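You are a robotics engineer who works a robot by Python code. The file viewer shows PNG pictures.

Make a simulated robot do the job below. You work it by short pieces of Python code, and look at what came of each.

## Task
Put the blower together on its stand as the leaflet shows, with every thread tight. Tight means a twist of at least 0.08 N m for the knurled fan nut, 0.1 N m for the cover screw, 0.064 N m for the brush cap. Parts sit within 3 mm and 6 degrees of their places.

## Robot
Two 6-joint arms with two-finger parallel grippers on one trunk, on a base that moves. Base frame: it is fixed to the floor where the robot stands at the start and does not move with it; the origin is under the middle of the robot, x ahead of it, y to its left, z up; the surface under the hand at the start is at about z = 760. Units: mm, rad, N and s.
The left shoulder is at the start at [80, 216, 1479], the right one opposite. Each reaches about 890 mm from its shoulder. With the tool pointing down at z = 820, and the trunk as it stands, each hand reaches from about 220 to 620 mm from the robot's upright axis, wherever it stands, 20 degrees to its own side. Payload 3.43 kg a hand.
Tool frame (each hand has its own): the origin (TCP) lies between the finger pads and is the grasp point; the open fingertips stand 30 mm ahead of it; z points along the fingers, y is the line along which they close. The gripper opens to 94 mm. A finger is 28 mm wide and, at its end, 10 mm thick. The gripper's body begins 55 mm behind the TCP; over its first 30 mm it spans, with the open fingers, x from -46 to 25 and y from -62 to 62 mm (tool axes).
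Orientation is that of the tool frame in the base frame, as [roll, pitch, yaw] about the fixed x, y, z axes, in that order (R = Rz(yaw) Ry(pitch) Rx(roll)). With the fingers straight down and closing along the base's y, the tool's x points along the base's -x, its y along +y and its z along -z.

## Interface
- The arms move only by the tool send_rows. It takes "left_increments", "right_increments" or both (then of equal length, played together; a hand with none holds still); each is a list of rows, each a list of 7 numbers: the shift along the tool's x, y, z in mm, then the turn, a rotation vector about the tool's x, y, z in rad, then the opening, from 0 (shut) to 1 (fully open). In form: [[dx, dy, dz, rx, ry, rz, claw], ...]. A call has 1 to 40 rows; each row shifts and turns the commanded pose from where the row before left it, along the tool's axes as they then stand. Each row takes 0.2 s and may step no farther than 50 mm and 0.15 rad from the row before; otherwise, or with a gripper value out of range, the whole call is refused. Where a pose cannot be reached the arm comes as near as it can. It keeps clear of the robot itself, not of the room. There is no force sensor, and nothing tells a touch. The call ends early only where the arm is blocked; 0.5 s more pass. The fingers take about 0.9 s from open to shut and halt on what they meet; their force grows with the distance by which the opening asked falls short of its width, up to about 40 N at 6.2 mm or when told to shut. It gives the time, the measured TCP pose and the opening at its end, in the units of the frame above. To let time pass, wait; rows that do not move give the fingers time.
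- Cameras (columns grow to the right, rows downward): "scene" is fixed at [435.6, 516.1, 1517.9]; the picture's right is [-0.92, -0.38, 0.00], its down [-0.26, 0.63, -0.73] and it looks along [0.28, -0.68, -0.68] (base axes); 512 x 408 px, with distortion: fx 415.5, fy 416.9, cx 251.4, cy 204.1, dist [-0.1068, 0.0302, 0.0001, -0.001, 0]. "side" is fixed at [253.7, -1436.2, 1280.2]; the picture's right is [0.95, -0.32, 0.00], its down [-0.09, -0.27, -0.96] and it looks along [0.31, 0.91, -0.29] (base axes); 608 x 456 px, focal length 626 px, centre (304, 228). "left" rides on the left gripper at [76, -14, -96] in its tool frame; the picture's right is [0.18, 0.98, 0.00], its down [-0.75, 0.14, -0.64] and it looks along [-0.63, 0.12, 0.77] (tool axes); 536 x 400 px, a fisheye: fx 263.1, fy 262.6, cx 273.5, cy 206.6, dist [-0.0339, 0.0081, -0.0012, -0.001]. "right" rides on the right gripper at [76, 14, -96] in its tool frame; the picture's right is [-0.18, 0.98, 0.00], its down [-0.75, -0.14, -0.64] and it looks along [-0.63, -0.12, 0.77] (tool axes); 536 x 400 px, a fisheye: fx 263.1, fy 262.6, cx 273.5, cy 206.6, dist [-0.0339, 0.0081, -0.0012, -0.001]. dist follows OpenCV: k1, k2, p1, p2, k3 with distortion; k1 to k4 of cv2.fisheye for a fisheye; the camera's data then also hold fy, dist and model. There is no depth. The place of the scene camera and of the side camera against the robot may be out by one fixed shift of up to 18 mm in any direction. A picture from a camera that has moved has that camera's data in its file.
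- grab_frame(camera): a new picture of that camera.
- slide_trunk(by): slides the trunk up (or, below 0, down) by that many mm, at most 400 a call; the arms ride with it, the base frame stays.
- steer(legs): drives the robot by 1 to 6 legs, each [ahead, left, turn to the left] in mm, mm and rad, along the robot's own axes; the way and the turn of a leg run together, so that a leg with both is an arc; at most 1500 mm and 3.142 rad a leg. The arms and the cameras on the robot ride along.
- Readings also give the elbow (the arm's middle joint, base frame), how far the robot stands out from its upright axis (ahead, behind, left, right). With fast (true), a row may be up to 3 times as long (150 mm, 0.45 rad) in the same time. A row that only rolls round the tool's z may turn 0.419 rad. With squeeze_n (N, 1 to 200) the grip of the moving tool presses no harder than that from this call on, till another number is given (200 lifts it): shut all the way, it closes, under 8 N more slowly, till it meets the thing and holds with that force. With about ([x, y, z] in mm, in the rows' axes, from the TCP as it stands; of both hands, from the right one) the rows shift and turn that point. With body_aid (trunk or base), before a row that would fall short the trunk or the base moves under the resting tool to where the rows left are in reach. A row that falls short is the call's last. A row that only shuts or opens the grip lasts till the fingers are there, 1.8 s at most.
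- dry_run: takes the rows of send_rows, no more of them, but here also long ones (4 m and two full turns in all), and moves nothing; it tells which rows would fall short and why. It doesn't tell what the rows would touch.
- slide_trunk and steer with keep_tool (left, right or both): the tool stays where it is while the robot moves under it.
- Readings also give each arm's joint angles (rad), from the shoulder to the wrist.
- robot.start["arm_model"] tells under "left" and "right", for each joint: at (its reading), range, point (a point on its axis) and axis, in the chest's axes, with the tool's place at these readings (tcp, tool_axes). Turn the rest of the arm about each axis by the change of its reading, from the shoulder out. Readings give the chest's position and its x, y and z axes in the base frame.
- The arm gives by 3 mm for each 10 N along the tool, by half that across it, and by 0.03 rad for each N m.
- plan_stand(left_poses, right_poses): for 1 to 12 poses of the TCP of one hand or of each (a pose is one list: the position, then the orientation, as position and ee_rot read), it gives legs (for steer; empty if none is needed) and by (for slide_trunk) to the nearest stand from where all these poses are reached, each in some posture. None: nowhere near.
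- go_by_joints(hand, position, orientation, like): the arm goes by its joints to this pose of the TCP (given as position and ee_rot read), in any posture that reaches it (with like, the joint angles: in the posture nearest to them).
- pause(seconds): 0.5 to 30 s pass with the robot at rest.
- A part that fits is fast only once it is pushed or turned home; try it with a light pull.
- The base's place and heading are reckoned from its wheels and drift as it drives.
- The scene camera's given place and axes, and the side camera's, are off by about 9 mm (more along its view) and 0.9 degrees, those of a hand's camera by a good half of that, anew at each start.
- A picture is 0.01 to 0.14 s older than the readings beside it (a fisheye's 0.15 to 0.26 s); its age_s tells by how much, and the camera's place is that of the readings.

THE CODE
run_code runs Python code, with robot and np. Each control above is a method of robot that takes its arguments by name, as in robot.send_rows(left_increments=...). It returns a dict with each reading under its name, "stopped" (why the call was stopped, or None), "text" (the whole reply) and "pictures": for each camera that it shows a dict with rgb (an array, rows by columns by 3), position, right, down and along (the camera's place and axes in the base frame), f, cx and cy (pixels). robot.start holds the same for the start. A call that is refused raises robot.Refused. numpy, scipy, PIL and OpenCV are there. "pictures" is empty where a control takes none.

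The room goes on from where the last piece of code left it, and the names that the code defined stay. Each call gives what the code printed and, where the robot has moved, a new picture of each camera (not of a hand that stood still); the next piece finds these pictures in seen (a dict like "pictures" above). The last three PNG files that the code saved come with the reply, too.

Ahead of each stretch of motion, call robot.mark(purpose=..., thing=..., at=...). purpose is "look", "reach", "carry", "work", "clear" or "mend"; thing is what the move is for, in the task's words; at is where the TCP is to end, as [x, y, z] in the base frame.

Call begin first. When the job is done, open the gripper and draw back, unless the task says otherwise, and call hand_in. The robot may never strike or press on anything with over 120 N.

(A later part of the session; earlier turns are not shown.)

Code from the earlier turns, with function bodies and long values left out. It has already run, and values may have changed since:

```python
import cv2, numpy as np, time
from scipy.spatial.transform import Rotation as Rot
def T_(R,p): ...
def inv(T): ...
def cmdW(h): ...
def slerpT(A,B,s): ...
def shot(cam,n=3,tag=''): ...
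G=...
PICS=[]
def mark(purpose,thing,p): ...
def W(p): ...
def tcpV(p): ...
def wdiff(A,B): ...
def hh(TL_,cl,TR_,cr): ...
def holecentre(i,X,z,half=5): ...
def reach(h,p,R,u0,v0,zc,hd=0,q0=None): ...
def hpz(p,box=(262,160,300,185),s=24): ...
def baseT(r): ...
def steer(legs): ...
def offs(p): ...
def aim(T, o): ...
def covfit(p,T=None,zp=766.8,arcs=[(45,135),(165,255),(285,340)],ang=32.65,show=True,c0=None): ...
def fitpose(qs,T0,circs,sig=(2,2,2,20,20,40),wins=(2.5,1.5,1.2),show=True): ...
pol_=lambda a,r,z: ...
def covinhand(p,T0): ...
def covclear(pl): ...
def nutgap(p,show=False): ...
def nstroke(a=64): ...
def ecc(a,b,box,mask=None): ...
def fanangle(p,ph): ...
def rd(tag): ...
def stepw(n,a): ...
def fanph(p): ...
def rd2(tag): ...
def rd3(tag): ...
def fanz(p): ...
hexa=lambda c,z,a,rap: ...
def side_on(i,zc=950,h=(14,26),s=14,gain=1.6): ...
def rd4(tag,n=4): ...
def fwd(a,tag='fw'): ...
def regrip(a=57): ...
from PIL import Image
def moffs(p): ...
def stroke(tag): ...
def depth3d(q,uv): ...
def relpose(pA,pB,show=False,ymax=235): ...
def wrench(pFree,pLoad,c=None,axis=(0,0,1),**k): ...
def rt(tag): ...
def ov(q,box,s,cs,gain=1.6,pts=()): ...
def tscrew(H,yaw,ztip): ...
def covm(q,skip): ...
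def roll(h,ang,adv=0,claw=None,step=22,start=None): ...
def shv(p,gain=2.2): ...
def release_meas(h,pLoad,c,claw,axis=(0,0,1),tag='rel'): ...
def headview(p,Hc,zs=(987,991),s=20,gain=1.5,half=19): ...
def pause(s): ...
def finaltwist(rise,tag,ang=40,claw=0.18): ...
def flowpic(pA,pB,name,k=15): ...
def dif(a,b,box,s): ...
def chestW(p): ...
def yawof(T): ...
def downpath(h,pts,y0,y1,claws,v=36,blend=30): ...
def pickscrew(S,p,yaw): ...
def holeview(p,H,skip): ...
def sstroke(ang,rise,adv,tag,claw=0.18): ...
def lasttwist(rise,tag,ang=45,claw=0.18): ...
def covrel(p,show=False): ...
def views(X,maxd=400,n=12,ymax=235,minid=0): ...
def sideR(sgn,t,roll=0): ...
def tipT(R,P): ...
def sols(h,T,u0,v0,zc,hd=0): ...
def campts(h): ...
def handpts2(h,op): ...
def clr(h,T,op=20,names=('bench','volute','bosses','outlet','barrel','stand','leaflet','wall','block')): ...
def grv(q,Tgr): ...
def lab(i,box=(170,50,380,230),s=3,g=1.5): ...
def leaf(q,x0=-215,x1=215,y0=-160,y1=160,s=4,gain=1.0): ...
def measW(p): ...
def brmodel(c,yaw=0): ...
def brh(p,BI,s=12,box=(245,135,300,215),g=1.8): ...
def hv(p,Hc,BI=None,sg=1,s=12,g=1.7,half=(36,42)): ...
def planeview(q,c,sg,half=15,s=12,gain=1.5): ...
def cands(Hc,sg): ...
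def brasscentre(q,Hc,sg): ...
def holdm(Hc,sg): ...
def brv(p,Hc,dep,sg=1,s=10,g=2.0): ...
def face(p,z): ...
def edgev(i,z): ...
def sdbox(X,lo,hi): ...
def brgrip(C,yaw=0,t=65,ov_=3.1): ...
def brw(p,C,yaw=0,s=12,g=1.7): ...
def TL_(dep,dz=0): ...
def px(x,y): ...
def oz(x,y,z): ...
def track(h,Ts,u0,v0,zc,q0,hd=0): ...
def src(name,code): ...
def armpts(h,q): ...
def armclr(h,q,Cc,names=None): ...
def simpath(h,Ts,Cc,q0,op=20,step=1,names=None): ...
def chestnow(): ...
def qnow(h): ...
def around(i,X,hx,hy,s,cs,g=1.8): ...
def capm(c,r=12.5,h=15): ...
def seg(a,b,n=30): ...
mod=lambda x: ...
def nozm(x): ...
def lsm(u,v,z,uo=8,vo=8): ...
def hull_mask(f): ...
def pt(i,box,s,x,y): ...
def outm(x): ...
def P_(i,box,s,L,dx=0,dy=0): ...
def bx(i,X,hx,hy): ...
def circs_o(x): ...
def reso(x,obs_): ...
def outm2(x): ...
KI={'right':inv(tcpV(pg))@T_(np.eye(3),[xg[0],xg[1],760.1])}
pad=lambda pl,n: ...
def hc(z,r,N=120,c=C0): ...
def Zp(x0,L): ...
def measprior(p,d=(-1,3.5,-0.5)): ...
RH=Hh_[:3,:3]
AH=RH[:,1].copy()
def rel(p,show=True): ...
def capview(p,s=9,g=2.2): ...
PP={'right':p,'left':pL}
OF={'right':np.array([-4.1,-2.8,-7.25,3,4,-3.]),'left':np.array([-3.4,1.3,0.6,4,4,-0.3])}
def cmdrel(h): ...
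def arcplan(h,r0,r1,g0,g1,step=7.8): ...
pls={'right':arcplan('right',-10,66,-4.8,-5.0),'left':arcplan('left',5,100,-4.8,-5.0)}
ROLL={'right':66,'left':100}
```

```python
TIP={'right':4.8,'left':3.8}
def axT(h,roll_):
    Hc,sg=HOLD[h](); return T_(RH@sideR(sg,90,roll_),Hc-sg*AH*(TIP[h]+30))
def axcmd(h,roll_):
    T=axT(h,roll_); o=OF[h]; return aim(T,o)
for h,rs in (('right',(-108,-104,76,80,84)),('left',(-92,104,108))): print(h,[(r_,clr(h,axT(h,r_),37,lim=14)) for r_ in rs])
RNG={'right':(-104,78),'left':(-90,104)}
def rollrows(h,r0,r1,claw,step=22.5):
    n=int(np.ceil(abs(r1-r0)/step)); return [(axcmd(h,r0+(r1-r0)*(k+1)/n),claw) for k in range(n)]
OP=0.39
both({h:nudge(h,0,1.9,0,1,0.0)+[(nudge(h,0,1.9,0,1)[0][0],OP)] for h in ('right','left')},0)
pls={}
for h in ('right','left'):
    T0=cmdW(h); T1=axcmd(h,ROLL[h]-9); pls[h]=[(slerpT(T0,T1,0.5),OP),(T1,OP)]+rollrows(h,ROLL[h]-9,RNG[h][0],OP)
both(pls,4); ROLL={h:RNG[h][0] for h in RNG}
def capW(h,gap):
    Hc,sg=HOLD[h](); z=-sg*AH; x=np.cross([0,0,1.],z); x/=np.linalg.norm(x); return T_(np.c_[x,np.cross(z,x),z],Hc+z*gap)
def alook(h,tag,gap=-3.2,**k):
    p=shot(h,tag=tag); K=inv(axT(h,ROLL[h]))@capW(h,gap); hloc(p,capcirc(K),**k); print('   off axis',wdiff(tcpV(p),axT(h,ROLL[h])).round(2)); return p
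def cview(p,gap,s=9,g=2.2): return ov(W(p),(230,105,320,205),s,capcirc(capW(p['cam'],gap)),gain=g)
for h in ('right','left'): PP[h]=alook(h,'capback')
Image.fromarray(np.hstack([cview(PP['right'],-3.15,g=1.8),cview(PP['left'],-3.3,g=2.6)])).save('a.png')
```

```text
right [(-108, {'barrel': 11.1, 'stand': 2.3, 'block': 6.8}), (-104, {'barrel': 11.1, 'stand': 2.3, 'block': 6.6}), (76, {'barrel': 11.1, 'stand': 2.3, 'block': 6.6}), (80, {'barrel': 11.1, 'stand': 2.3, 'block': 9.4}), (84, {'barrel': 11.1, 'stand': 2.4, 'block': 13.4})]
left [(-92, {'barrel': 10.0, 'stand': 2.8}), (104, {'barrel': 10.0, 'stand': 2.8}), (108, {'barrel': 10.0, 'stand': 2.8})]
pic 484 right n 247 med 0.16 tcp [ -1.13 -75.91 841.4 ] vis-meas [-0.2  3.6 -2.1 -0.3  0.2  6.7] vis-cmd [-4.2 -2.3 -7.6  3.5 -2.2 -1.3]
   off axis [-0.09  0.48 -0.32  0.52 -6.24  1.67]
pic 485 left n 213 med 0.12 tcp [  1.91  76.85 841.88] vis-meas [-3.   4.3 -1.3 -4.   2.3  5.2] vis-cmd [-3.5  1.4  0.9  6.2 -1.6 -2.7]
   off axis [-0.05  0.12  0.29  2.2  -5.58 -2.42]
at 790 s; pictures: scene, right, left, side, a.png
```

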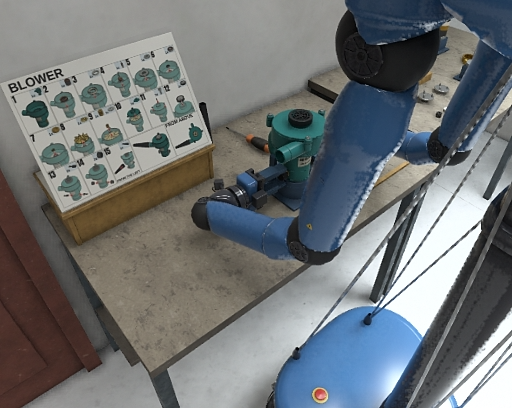

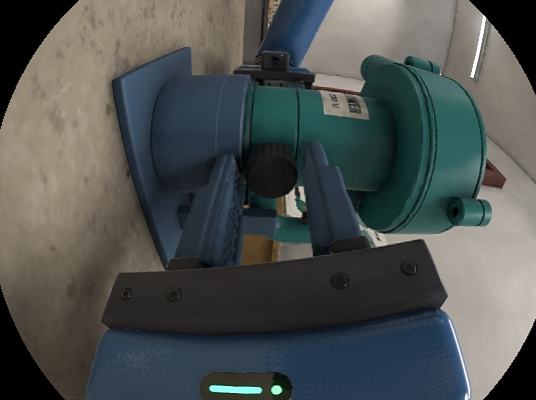

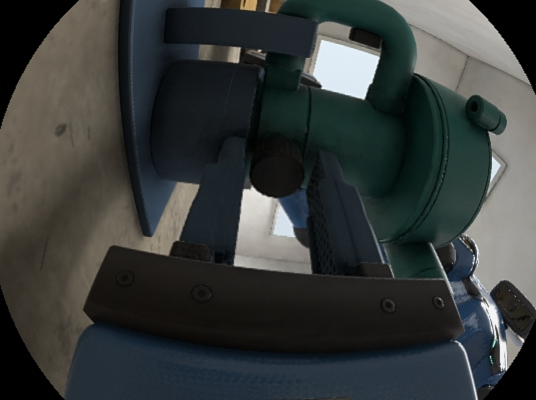

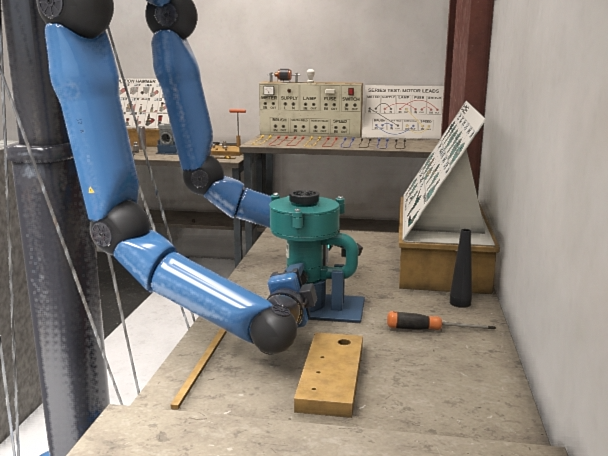

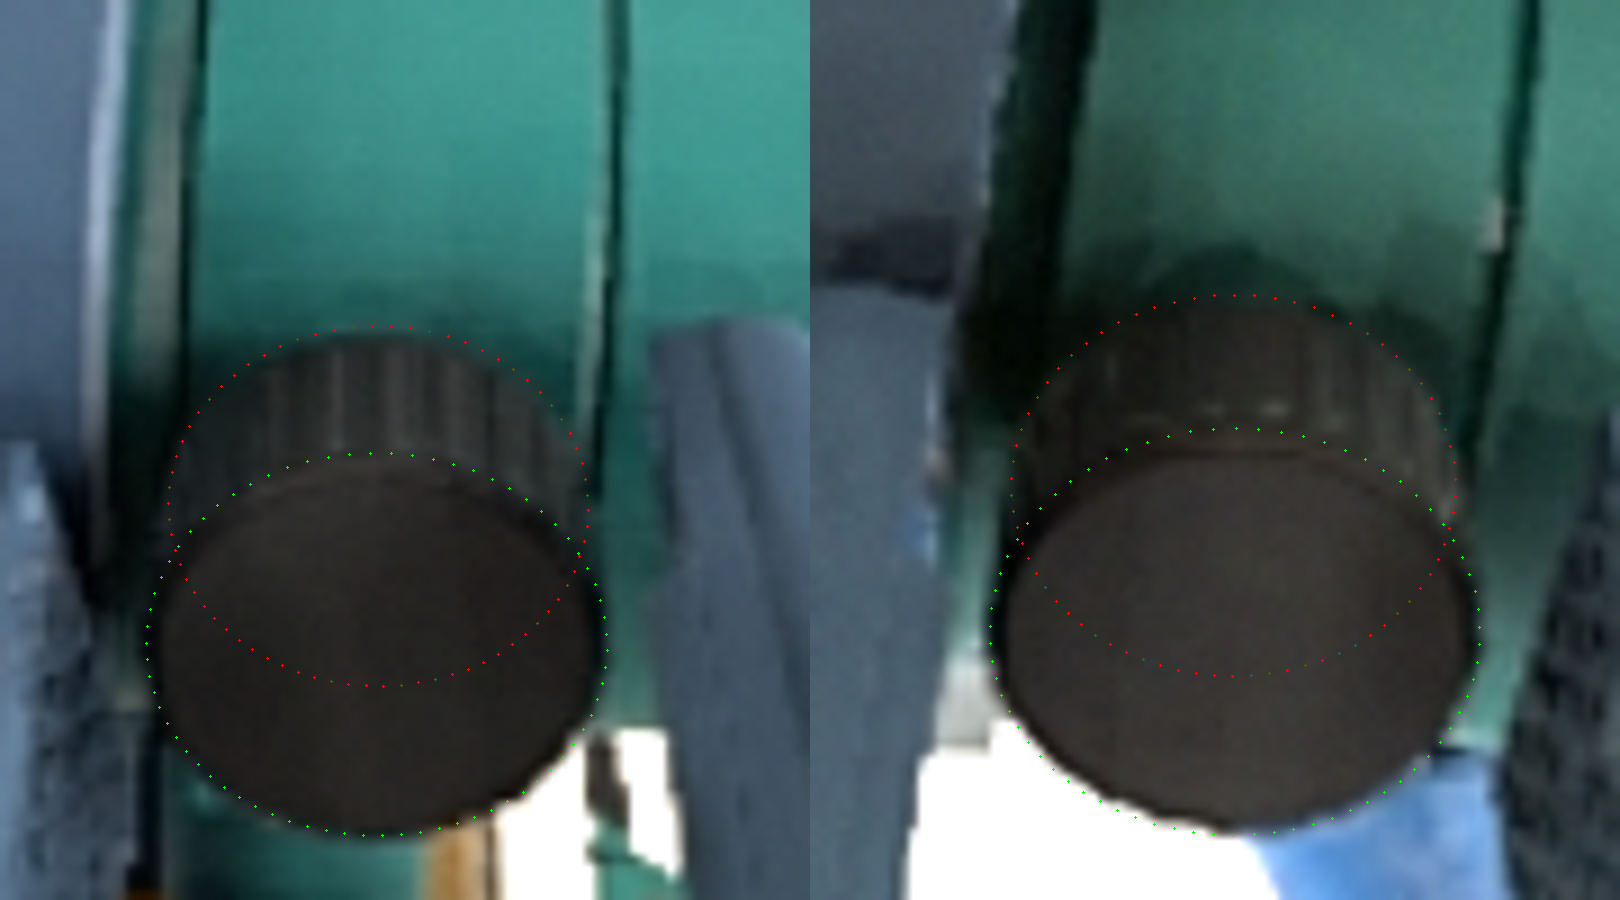

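```python
src('libK','''
def capgap(p,g0):
    h=p['cam']; q=W(p); T=tcpV(p)
    def CT(g):
        C_=capW(h,g); x=C_[:3,:3].T@T[:3,0]; return C_@T_(Rz(np.arctan2(x[1],x[0])),[0,0,0])
    arcs=[(0,13.9,-50,50,24),(16.9,13.6,100,260,40)]; g=np.array([g0])
    for win in (1.8,1.0):
        Es=[]
        for z,r,a0,a1,n in arcs:
            X,N=arcpts(q,CT(g[0]),z,r,a0,a1,n); E,ok=coledge(p['f32'],X,N,win,2); Es.append(E[ok])
        def res(y): return np.concatenate([curvedist(q,ap(CT(y[0]),circ([0,0,a[0]],a[1]+y[1],N=400)),E)/0.2 for a,E in zip(arcs,Es) if len(E)]+[y[1:]/0.3])
        g=least_squares(res,[g[0],0],loss='soft_l1').x
    return g
def cstroke(hs=('right','left'),F=10,lookend=False):
    both({h:[(cmdW(h),0.0)] for h in hs},1,squeeze_n=F); w=[G['r'][h+'_grip_width'] for h in hs]
    pa={h:shot(h,tag='cs0') for h in hs} if lookend else None
    both({h:rollrows(h,RNG[h][0],RNG[h][1],0.0) for h in hs},4 if lookend else 1)
    pb={h:shot(h,tag='cs1') for h in hs} if lookend else None
    w2=[G['r'][h+'_grip_width'] for h in hs]
    return w,w2,pa,pb
def cback(hs=('right','left')):
    both({h:[(cmdW(h),OP)] for h in hs},0)
    both({h:rollrows(h,RNG[h][1],RNG[h][0],OP) for h in hs},3)
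    for h in hs:
        PP[h]=alook(h,'capback',GAPS[h][-1],wins=(2,1),show=False); g=capgap(PP[h],GAPS[h][-1]-0.4); GAPS[h].append(round(float(g[0]),2)); print(h,'gap',GAPS[h],g[1].round(2))
''')
GAPS={h:[round(float(capgap(PP[h],-3.2)[0]),2)] for h in ('right','left')}; print(GAPS)
mark('work','brush caps',axT('right',0)[:3,3])
for k in range(2):
    print(cstroke()[:2]); cback()
Image.fromarray(np.hstack([cview(PP['right'],GAPS['right'][-1],g=1.8),cview(PP['left'],GAPS['left'][-1],g=2.6)])).save('a.png')
```

```text
{'right': [-2.33], 'left': [-2.9]}
([27.4, 27.4], [27.4, 27.4])
   off axis [ 2.64 -0.31  0.77 -0.27 -0.72 14.83]
right gap [-2.33, -2.77] 0.46
   off axis [ 0.28  0.9   1.85  3.96 -2.07 -6.06]
left gap [-2.9, -3.36] 0.02
([27.6, 27.5], [27.6, 27.5])
   off axis [-0.57  0.04 -0.07 -2.61 -5.83  3.32]
right gap [-2.33, -2.77, -2.78] 0.03
   off axis [-0.29  0.99  0.05 -3.5  -8.27 -2.83]
left gap [-2.9, -3.36, -3.74] 0.01
at 805 s; pictures: scene, side, a.png
```

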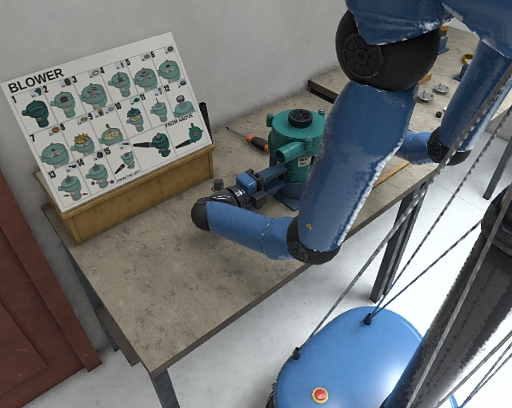

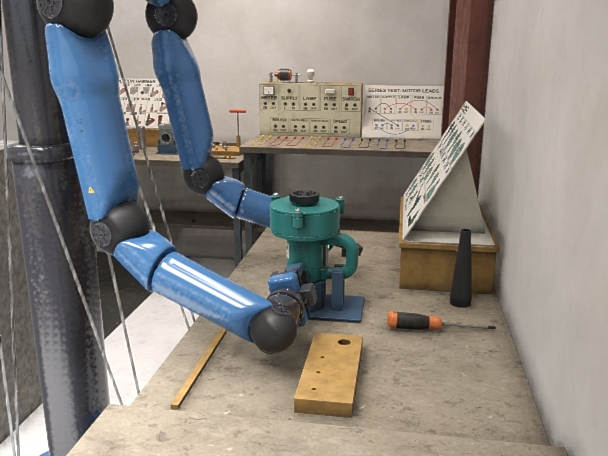

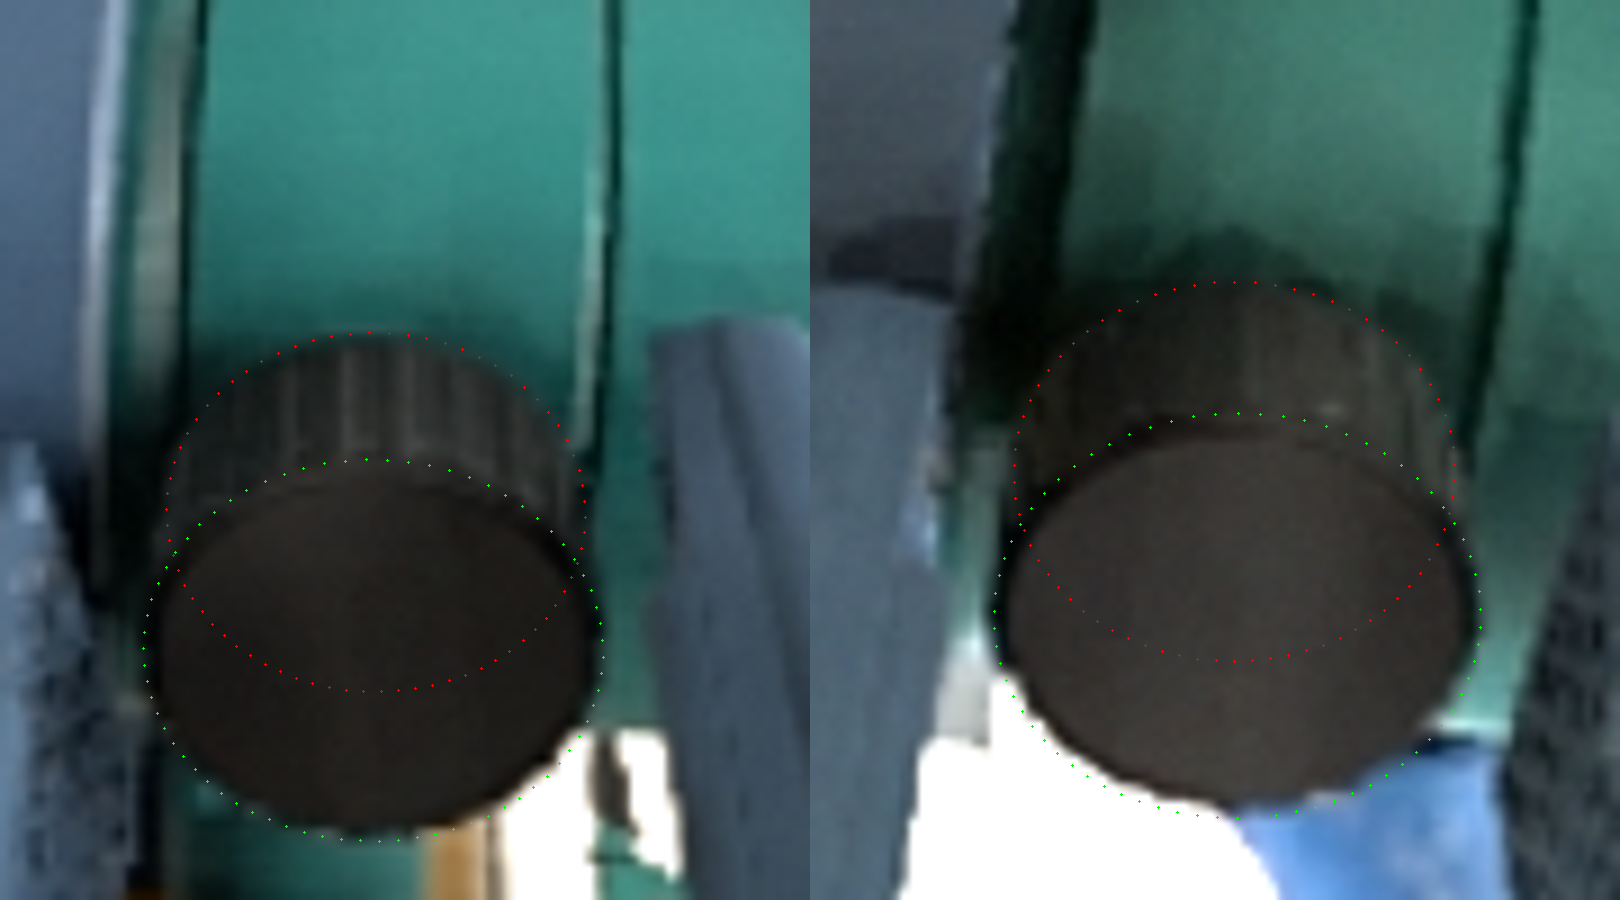

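```python
src('libL','''
def hloc2(p,T0,K=None,wins=(2,1.2,0.8),sig=(1,1,1,5,8,5),names=HF):
    h=p['cam']; T=T0; mask=handmask(p,p['r'][h+'_grip_width'],K)
    for win in wins:
        ob=hdetect(p,T,HP,win,mask,names); T=hbundle({p['id']:ob},{p['id']:(T0,np.array(sig,float))},HP,free=(),show=False)[1][p['id']]
    p['T']=T@G['HE'][h]; p['hobs']=ob; q=W(p); r=np.concatenate([curvedist(q,feat(n,HP,q['position']),E) for n,E in ob]); return len(r),round(float(np.median(abs(r))),2)
def aloc(p,roll_,gap):
    h=p['cam']; T0=axT(h,roll_); T0=T_(Ry(-0.005)@T0[:3,:3],T0[:3,3]); s=hloc2(p,T0,capcirc(inv(T0)@capW(h,gap)))
    print('  ',p['id'],h,s,'off axis',wdiff(tcpV(p),axT(h,roll_)).round(2),end=' '); return p
def cback(hs=('right','left')):
    both({h:[(cmdW(h),OP)] for h in hs},0)
    both({h:rollrows(h,RNG[h][1],RNG[h][0],OP) for h in hs},3)
    for h in hs:
        PP[h]=aloc(shot(h,tag='capback'),RNG[h][0],GAPS[h][-1]); g=capgap(PP[h],GAPS[h][-1]-0.4); GAPS[h].append(round(float(g[0]),2)); print('gap',GAPS[h],g[1].round(2))
''')
GAPS={'right':[],'left':[]}
for i in range(484,490):
    x=PICS[i]; h=x['cam']; aloc(x,RNG[h][0],-3.2); g=capgap(x,-3.2); GAPS[h].append(round(float(g[0]),2)); print(g.round(2))
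ims=[np.hstack([ov(W(PICS[i]),(240,130,305,205),9,[],gain=g) for i in ii]) for ii,g in (((484,486,488),2.6),((485,487,489),3.2))]
Image.fromarray(np.vstack(ims)).save('a.png')
```

```text
484 right (236, 0.15) off axis [-0.08  0.47 -0.31  0.54 -6.19  1.8 ] [-2.32  0.04]
   485 left (212, 0.13) off axis [-0.05  0.11  0.28  2.07 -5.47 -2.49] [-2.9   0.08]
   486 right (239, 0.15) off axis [ 0.24 -0.16  0.68  0.8  -6.59  2.03] [-2.64  0.04]
   487 left (204, 0.12) off axis [ 0.22  0.91  1.93  4.77 -2.38 -4.96] [-3.29 -0.  ]
   488 right (239, 0.18) off axis [-0.58  0.04 -0.06 -2.71 -6.03  3.13] [-2.77  0.03]
   489 left (212, 0.15) off axis [-0.3   0.95  0.08 -3.13 -7.7  -2.61] [-3.78  0.01]
at 805 s; pictures: a.png
```

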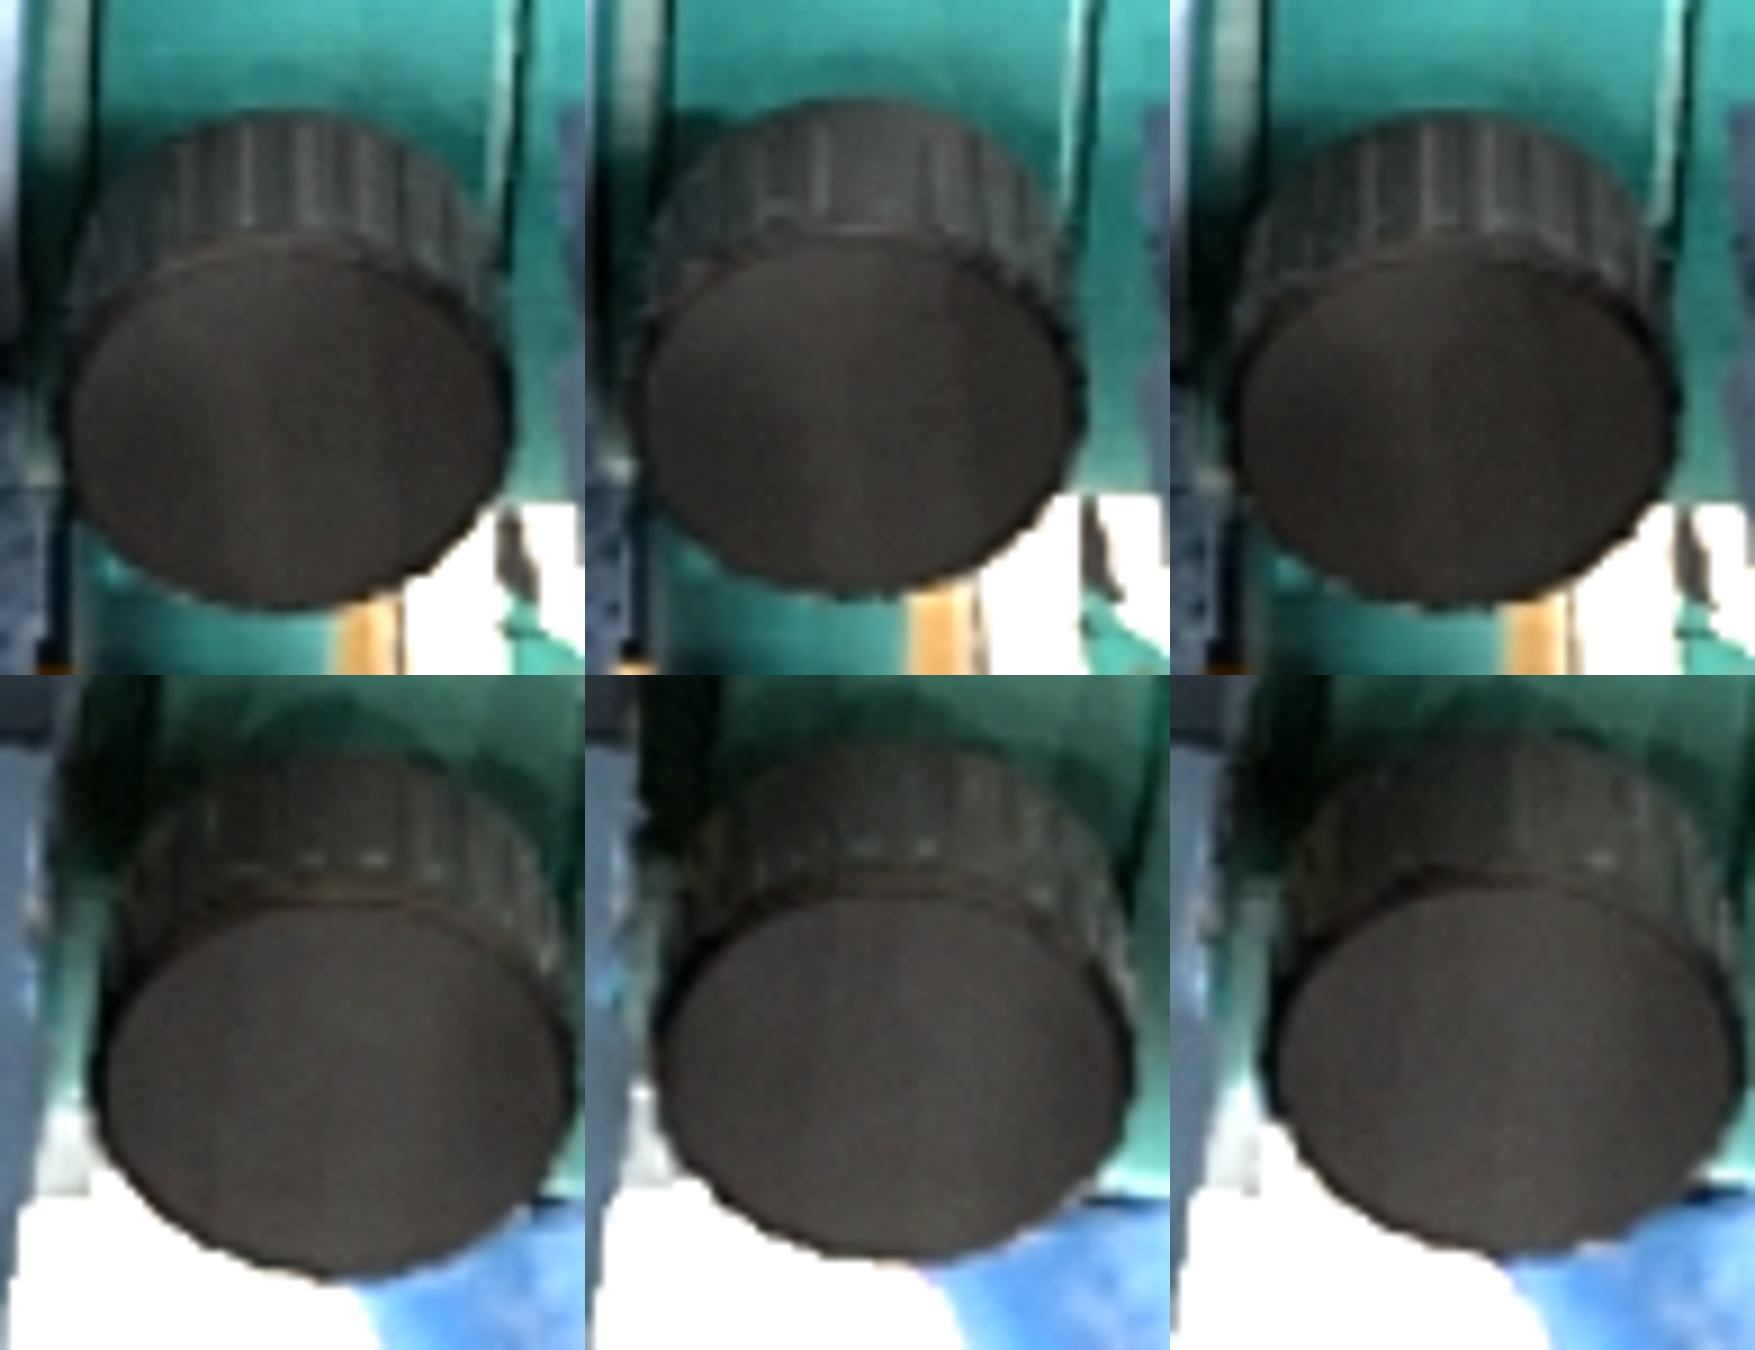

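```python
HOUS=['s1','s2','s3','b_1','b_-1','v_1','v_-1','os','oi']; STND=['c_1','c_-1','cb','pv0','pv1','pu0']
src('libM','''
def aloc(p,roll_,gap,names=None):
    h=p['cam']; T0=axT(h,roll_); T0=T_(Ry(-0.005)@T0[:3,:3],T0[:3,3]); s=hloc2(p,T0,capcirc(inv(T0)@capW(h,gap)),names=names or HOUS)
    print('  ',p['id'],h,s,'off axis',wdiff(tcpV(p),axT(h,roll_)).round(2),end=' '); return p
''')
GAPS={'right':[],'left':[]}
for i in (484,486,488,485,487,489):
    x=PICS[i]; h=x['cam']; aloc(x,RNG[h][0],-3.2,STND); print(); aloc(x,RNG[h][0],-3.2); g=capgap(x,-3.2); GAPS[h].append(round(float(g[0]),2)); print(g.round(2))
```

```text
484 right (106, 0.07) off axis [-0.74 -0.75  1.06 -7.   -9.77  0.33] 
   484 right (129, 0.15) off axis [-0.51  0.38 -0.37  0.05 -5.33 -2.53] [-2.71  0.11]
   486 right (108, 0.1) off axis [ 0.14 -0.82  1.05  1.62 -6.96  2.88] 
   486 right (133, 0.16) off axis [ 0.   -0.38  0.5   0.78 -5.56  0.37] [-2.74  0.05]
   488 right (106, 0.1) off axis [ -0.99  -1.36   1.5  -11.99  -6.35   1.79] 
   488 right (139, 0.2) off axis [-1.24  0.06 -0.22 -1.53 -4.06 -2.89] [-3.58  0.12]
   485 left (104, 0.09) off axis [-0.21 -0.3   0.73 11.26 -5.96  0.19] 
   485 left (108, 0.12) off axis [-0.22  0.32  0.29  3.61 -5.28 -0.44] [-2.47  0.02]
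   487 left (105, 0.08) off axis [-0.24  0.34  2.33 14.43 -4.32 -0.47] 
   487 left (90, 0.2) off axis [ 0.22  2.92  3.14 38.29 -6.76  0.3 ] [-1.43 -0.05]
   489 left (108, 0.09) off axis [-0.45  0.24  0.71 10.31 -7.47  0.3 ] 
   489 left (98, 0.24) off axis [ -0.17   3.12   1.5   31.96 -11.48  -0.43] [-2.01  0.07]
at 805 s; pictures: none, as the robot has not moved
```

```python
HOUS=HF
GAPS={'right':[-2.32,-2.64,-2.77],'left':[-2.9,-3.29,-3.78]}
for k in range(3):
    print(cstroke()[:2]); cback()
ids=[q['id'] for q in PICS if q.get('tag')=='capback'][-6:]
ims=[np.hstack([ov(W(PICS[i]),(240,130,305,205),9,[],gain=g) for i in ii]) for ii,g in ((ids[0::2],2.6),(ids[1::2],3.2))]
Image.fromarray(np.vstack(ims)).save('a.png')
```

```text
([27.8, 26.9], [27.8, 26.9])
   490 right (237, 0.17) off axis [-0.79 -0.04  0.26 -4.18 -5.89  2.77] gap [-2.32, -2.64, -2.77, -3.75] 0.06
   491 left (219, 0.12) off axis [-0.45  0.63  0.04 -3.46 -3.83 -3.59] gap [-2.9, -3.29, -3.78, -4.52] 0.02
([27.1, 27.7], [27.1, 27.7])
   492 right (236, 0.15) off axis [-0.24  0.04  0.74 -2.13 -4.92  6.57] gap [-2.32, -2.64, -2.77, -3.75, -4.01] -0.01
   493 left (217, 0.13) off axis [-0.48  0.9   0.02 -0.34 -5.   -0.25] gap [-2.9, -3.29, -3.78, -4.52, -5.17] 0.07
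([27.2, 27.2], [27.2, 27.6])
   494 right (244, 0.15) off axis [ 0.55  0.33  1.36 -0.86 -3.63  5.25] gap [-2.32, -2.64, -2.77, -3.75, -4.01, -4.6] 0.02
   495 left (177, 0.17) off axis [-0.18  0.58  2.26 10.67 -6.85 -0.21] gap [-2.9, -3.29, -3.78, -4.52, -5.17, -5.38] -0.03
at 829 s; pictures: scene, side, a.png
```

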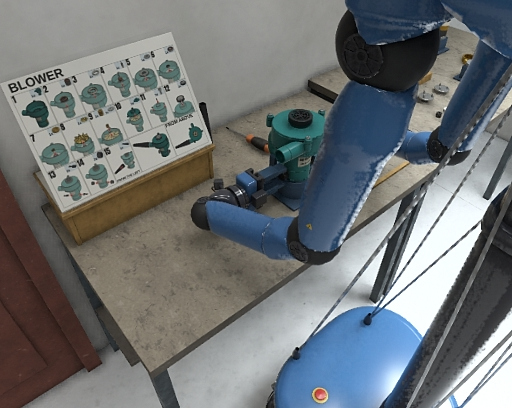

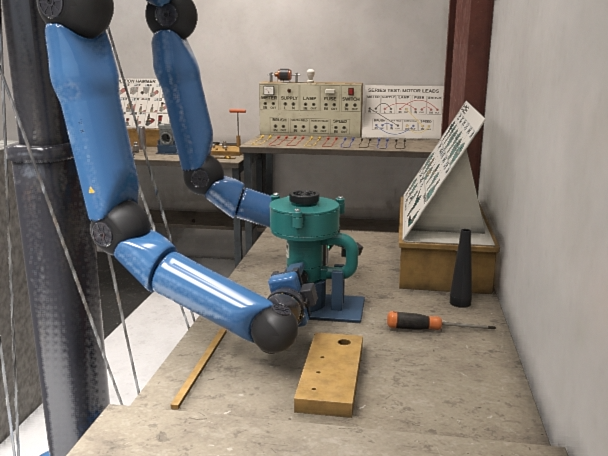

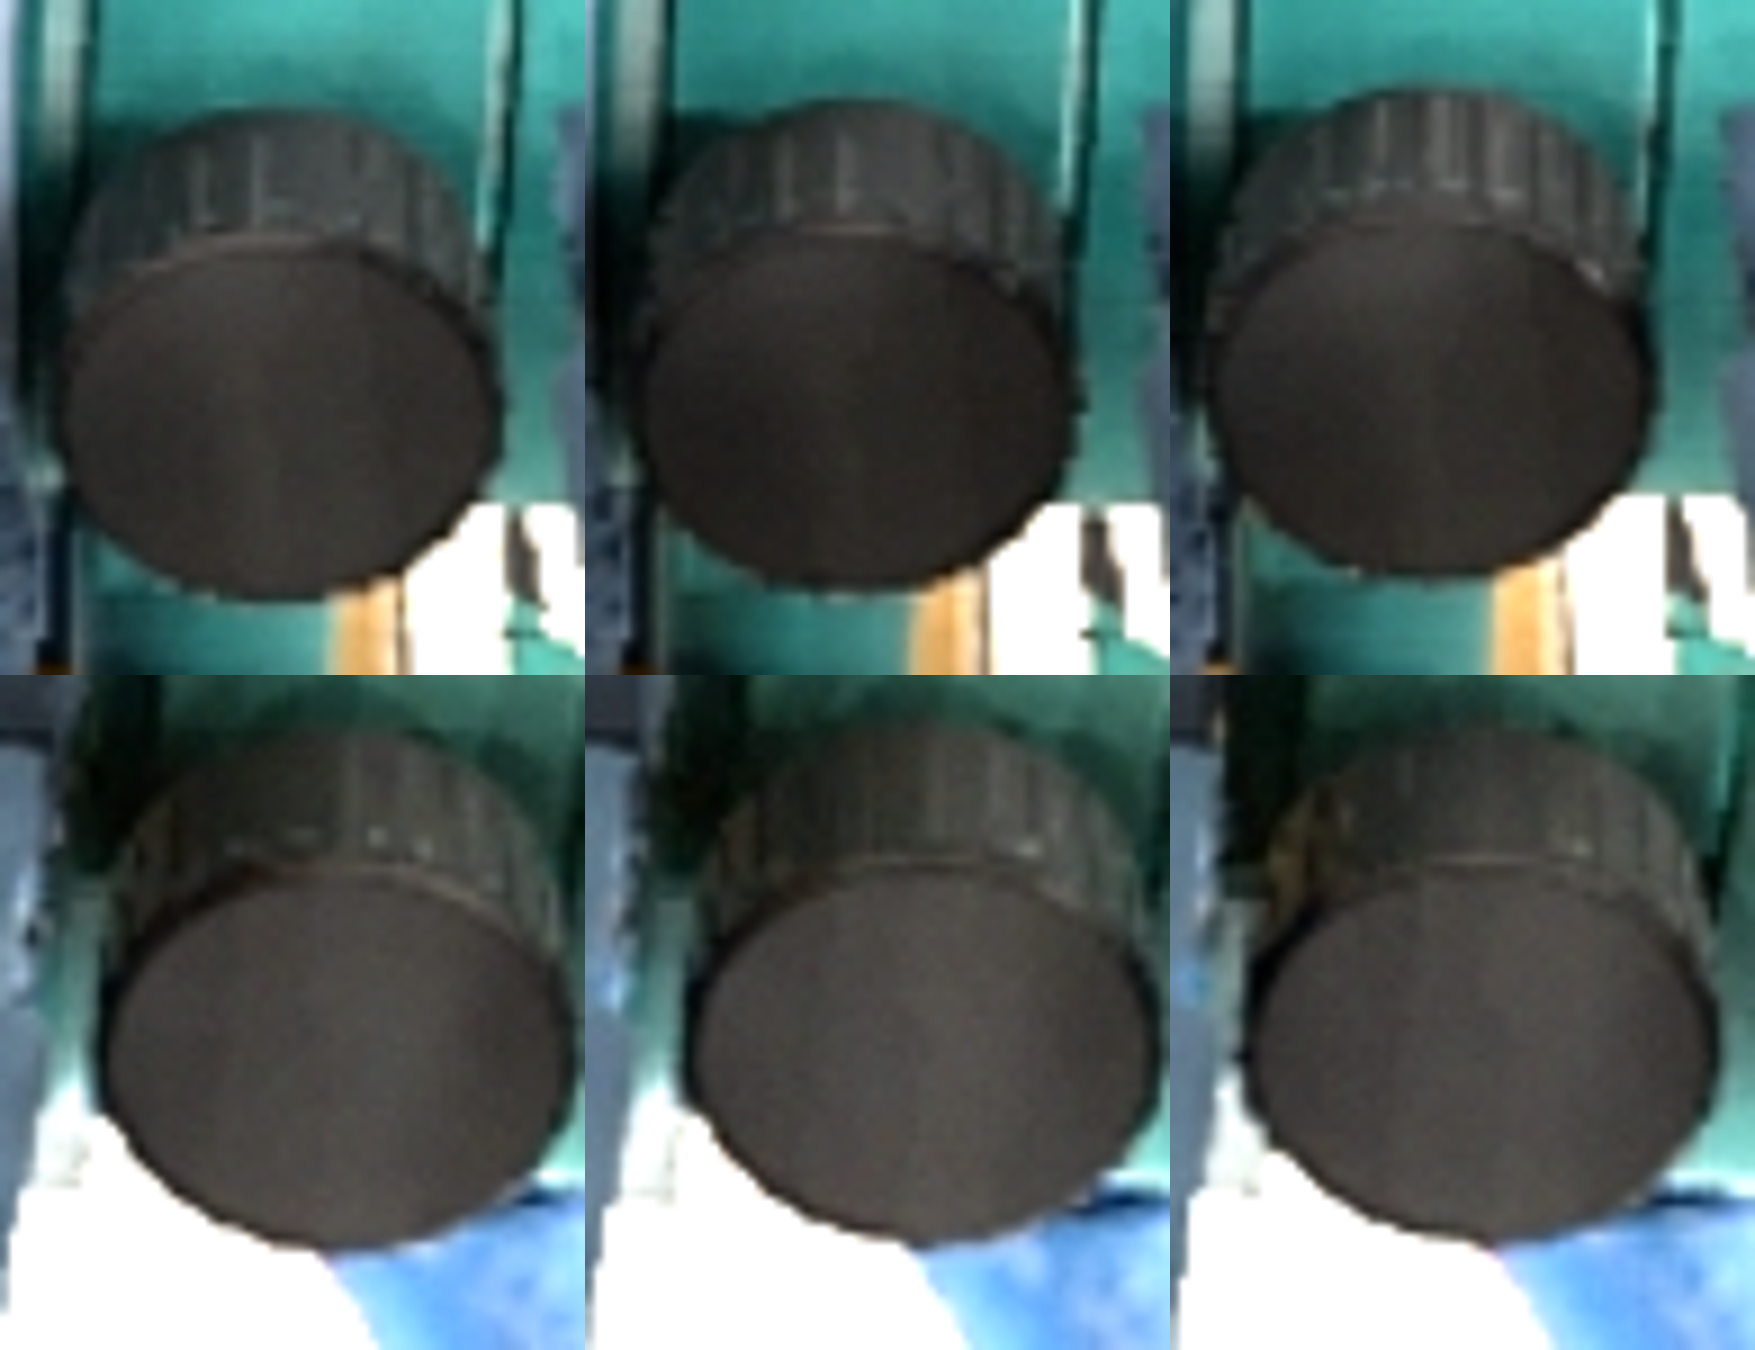

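```python
src('libN','''
def raydepth(q,u):
    d=np.array(ray(q,u)).reshape(-1,3); o=q['position']; t=np.full(len(u),20.); k=np.full(len(u),-1); ns=['bench','barrel','volute','bosses','outlet','stand','block']
    for it in range(80):
        D=np.array([OBST[n](o+d*t[:,None]) for n in ns]); m=D.min(0); hit=(m<0.2)&(k<0); k[hit]=D.argmin(0)[hit]; t=np.where(k<0,np.minimum(t+np.maximum(m,0.2),1500),t)
    return o+d*t[:,None],k
def relp(pA,pB,show=True):
    h=pA['cam']; q=W(pA); gA=pA['f32'].mean(2); gB=pB['f32'].mean(2); gB=gB*gA[gA>20].mean()/gB[gA>20].mean()
    a8,b8=[np.clip(g*1.2,0,255).astype(np.uint8) for g in (gA,gB)]
    m=~cv2.dilate((handmask(pA,27)|handmask(pA,38)|handmask(pA,3)).astype(np.uint8),np.ones((15,15),np.uint8)).astype(bool)
    u=cv2.goodFeaturesToTrack(a8,700,0.003,5,mask=m.astype(np.uint8),blockSize=7).reshape(-1,2)
    v,st,e=cv2.calcOpticalFlowPyrLK(a8,b8,u,None,winSize=(13,13),maxLevel=2,criteria=(3,50,0.001))
    X,k=raydepth(q,u); ok=(st[:,0]==1)&(k>=0); X,u,v,k=X[ok],u[ok],v[ok],k[ok]
    T=tcpV(pA); c=T[:3,3]; u0=np.array(proj(q,X))
    def res(x):
        R=Rot.from_rotvec(T[:3,:3]@x[3:]*1e-3).as_matrix(); Y=(X-c-T[:3,:3]@x[:3])@R+c
        return ((np.array(proj(q,Y))-u0)-(v-u)).ravel()
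    s=least_squares(res,np.zeros(6),loss='soft_l1',f_scale=0.08); r=res(s.x); sd=1.48*np.median(abs(r)); cov=np.linalg.inv(s.jac.T@s.jac)*sd**2
    if show: print(h,'tool shift',s.x[:3].round(2),'rot',s.x[3:].round(2),'+-%.2f'%np.sqrt(cov[5,5]),'n',len(u),'sd %.2f'%sd)
    return s.x
def mstroke(hs=('right','left'),F=10,r0=None,r1=None,wait=7):
    both({h:[(cmdW(h),0.0)] for h in hs},1,squeeze_n=F)
    both({h:rollrows(h,r0[h] if r0 else RNG[h][0],r1[h] if r1 else RNG[h][1],0.0) for h in hs},wait); print([G['r'][h+'_grip_width'] for h in hs])
    pa={h:shot(h,tag='cs1') for h in hs}
    both({h:[(cmdW(h),OP)] for h in hs},2)
    pb={h:shot(h,tag='cs2') for h in hs}
    for h in hs:
        pa[h]['T']=axT(h,r1[h] if r1 else RNG[h][1])@G['HE'][h]; relp(pa[h],pb[h])
    return pa,pb
def cback2(hs=('right','left')):
    both({h:rollrows(h,RNG[h][1],RNG[h][0],OP) for h in hs},3)
    for h in hs:
        PP[h]=aloc(shot(h,tag='capback'),RNG[h][0],GAPS[h][-1]); g=capgap(PP[h],GAPS[h][-1]-0.4); GAPS[h].append(round(float(g[0]),2)); print('gap',GAPS[h],g[1].round(2))
''')
relp(PICS[492],PICS[494]); relp(PICS[493],PICS[495])
pa,pb=mstroke()
```

```text
right tool shift [-0.86  0.23  0.39] rot [-2.86 -1.62  0.78] +-0.22 n 227 sd 0.18
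left tool shift [0.25 1.3  0.22] rot [-2.54 -0.57  0.03] +-1.33 n 121 sd 0.46
[27.2, 26.9]
right tool shift [-0.53 -0.65  0.59] rot [ 2.1  -1.23  0.91] +-0.56 n 128 sd 0.29
left tool shift [-0.01 -1.36  0.05] rot [ 5.48 -1.21  7.13] +-0.28 n 105 sd 0.17
at 835 s; pictures: scene, right, left, side
```

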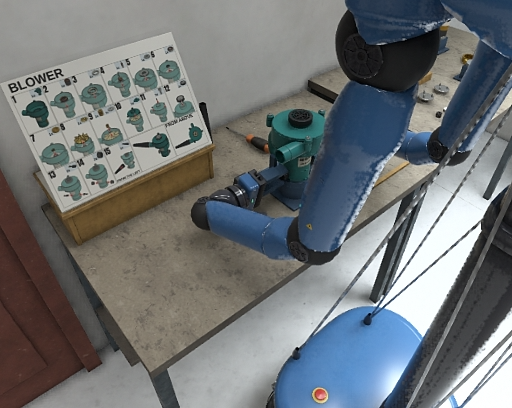

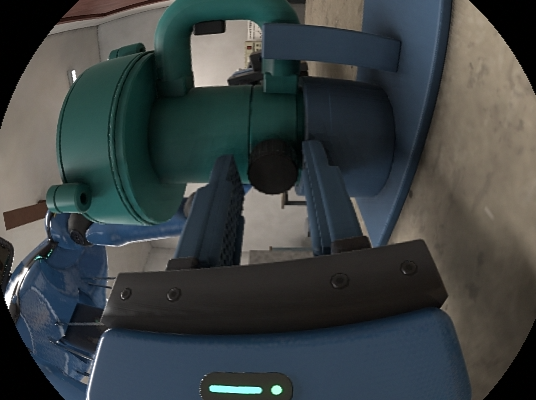

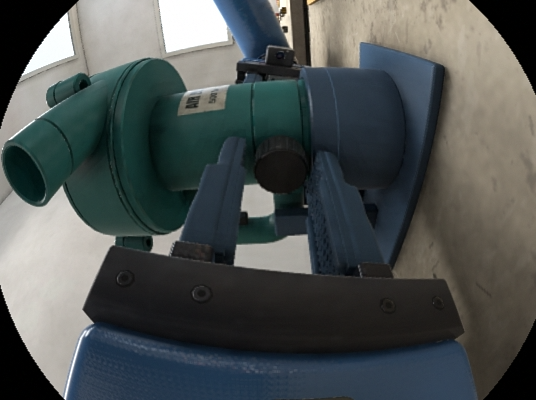

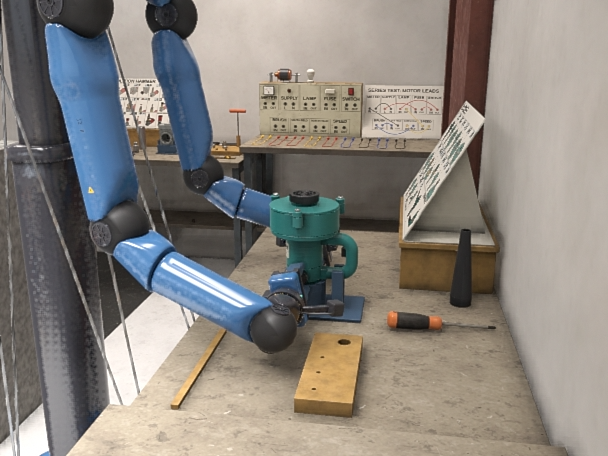

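```python
cback2()
pa,pb=mstroke()
```

```text
500 right (238, 0.15) off axis [ 0.08  0.49  0.01 -0.48 -5.76  6.02] gap [-2.32, -2.64, -2.77, -3.75, -4.01, -4.6, -4.92] 0.04
   501 left (175, 0.12) off axis [0.14 0.87 0.99 3.01 2.71 0.63] gap [-2.9, -3.29, -3.78, -4.52, -5.17, -5.38, -5.34] 0.04
[26.8, 27.3]
right tool shift [-0.18 -0.53  0.51] rot [ 0.95 -0.71 -0.04] +-0.35 n 135 sd 0.21
left tool shift [-0.92 -1.52 -0.08] rot [ 5.63 -2.56  8.11] +-0.34 n 125 sd 0.24
at 844 s; pictures: scene, side
```

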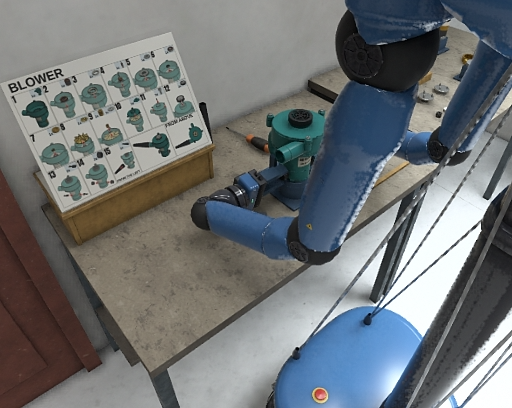

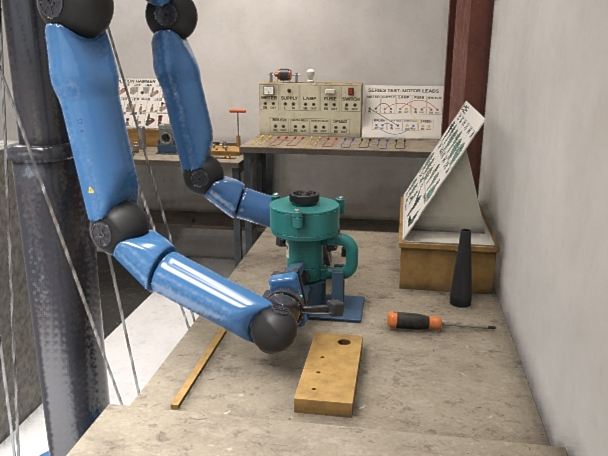

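```python
paR,pbR=pa['right'],pb['right']
cback2(('right',))
ids=[q['id'] for q in PICS if q.get('tag')=='capback' and q['cam']=='right'][-4:]
Image.fromarray(np.hstack([ov(W(PICS[i]),(240,125,305,205),7,[],gain=2.6) for i in ids])).save('a.png')
Image.fromarray(np.hstack([ov(W(x),(225,115,325,205),8,[],gain=3) for x in (paR,pbR)])).save('b.png')
```

```text
506 right (237, 0.15) off axis [-0.16  0.5   0.35  3.36 -9.08  0.66] gap [-2.32, -2.64, -2.77, -3.75, -4.01, -4.6, -4.92, -4.59] -0.01
at 846 s; pictures: scene, right, side, a.png, b.png
```

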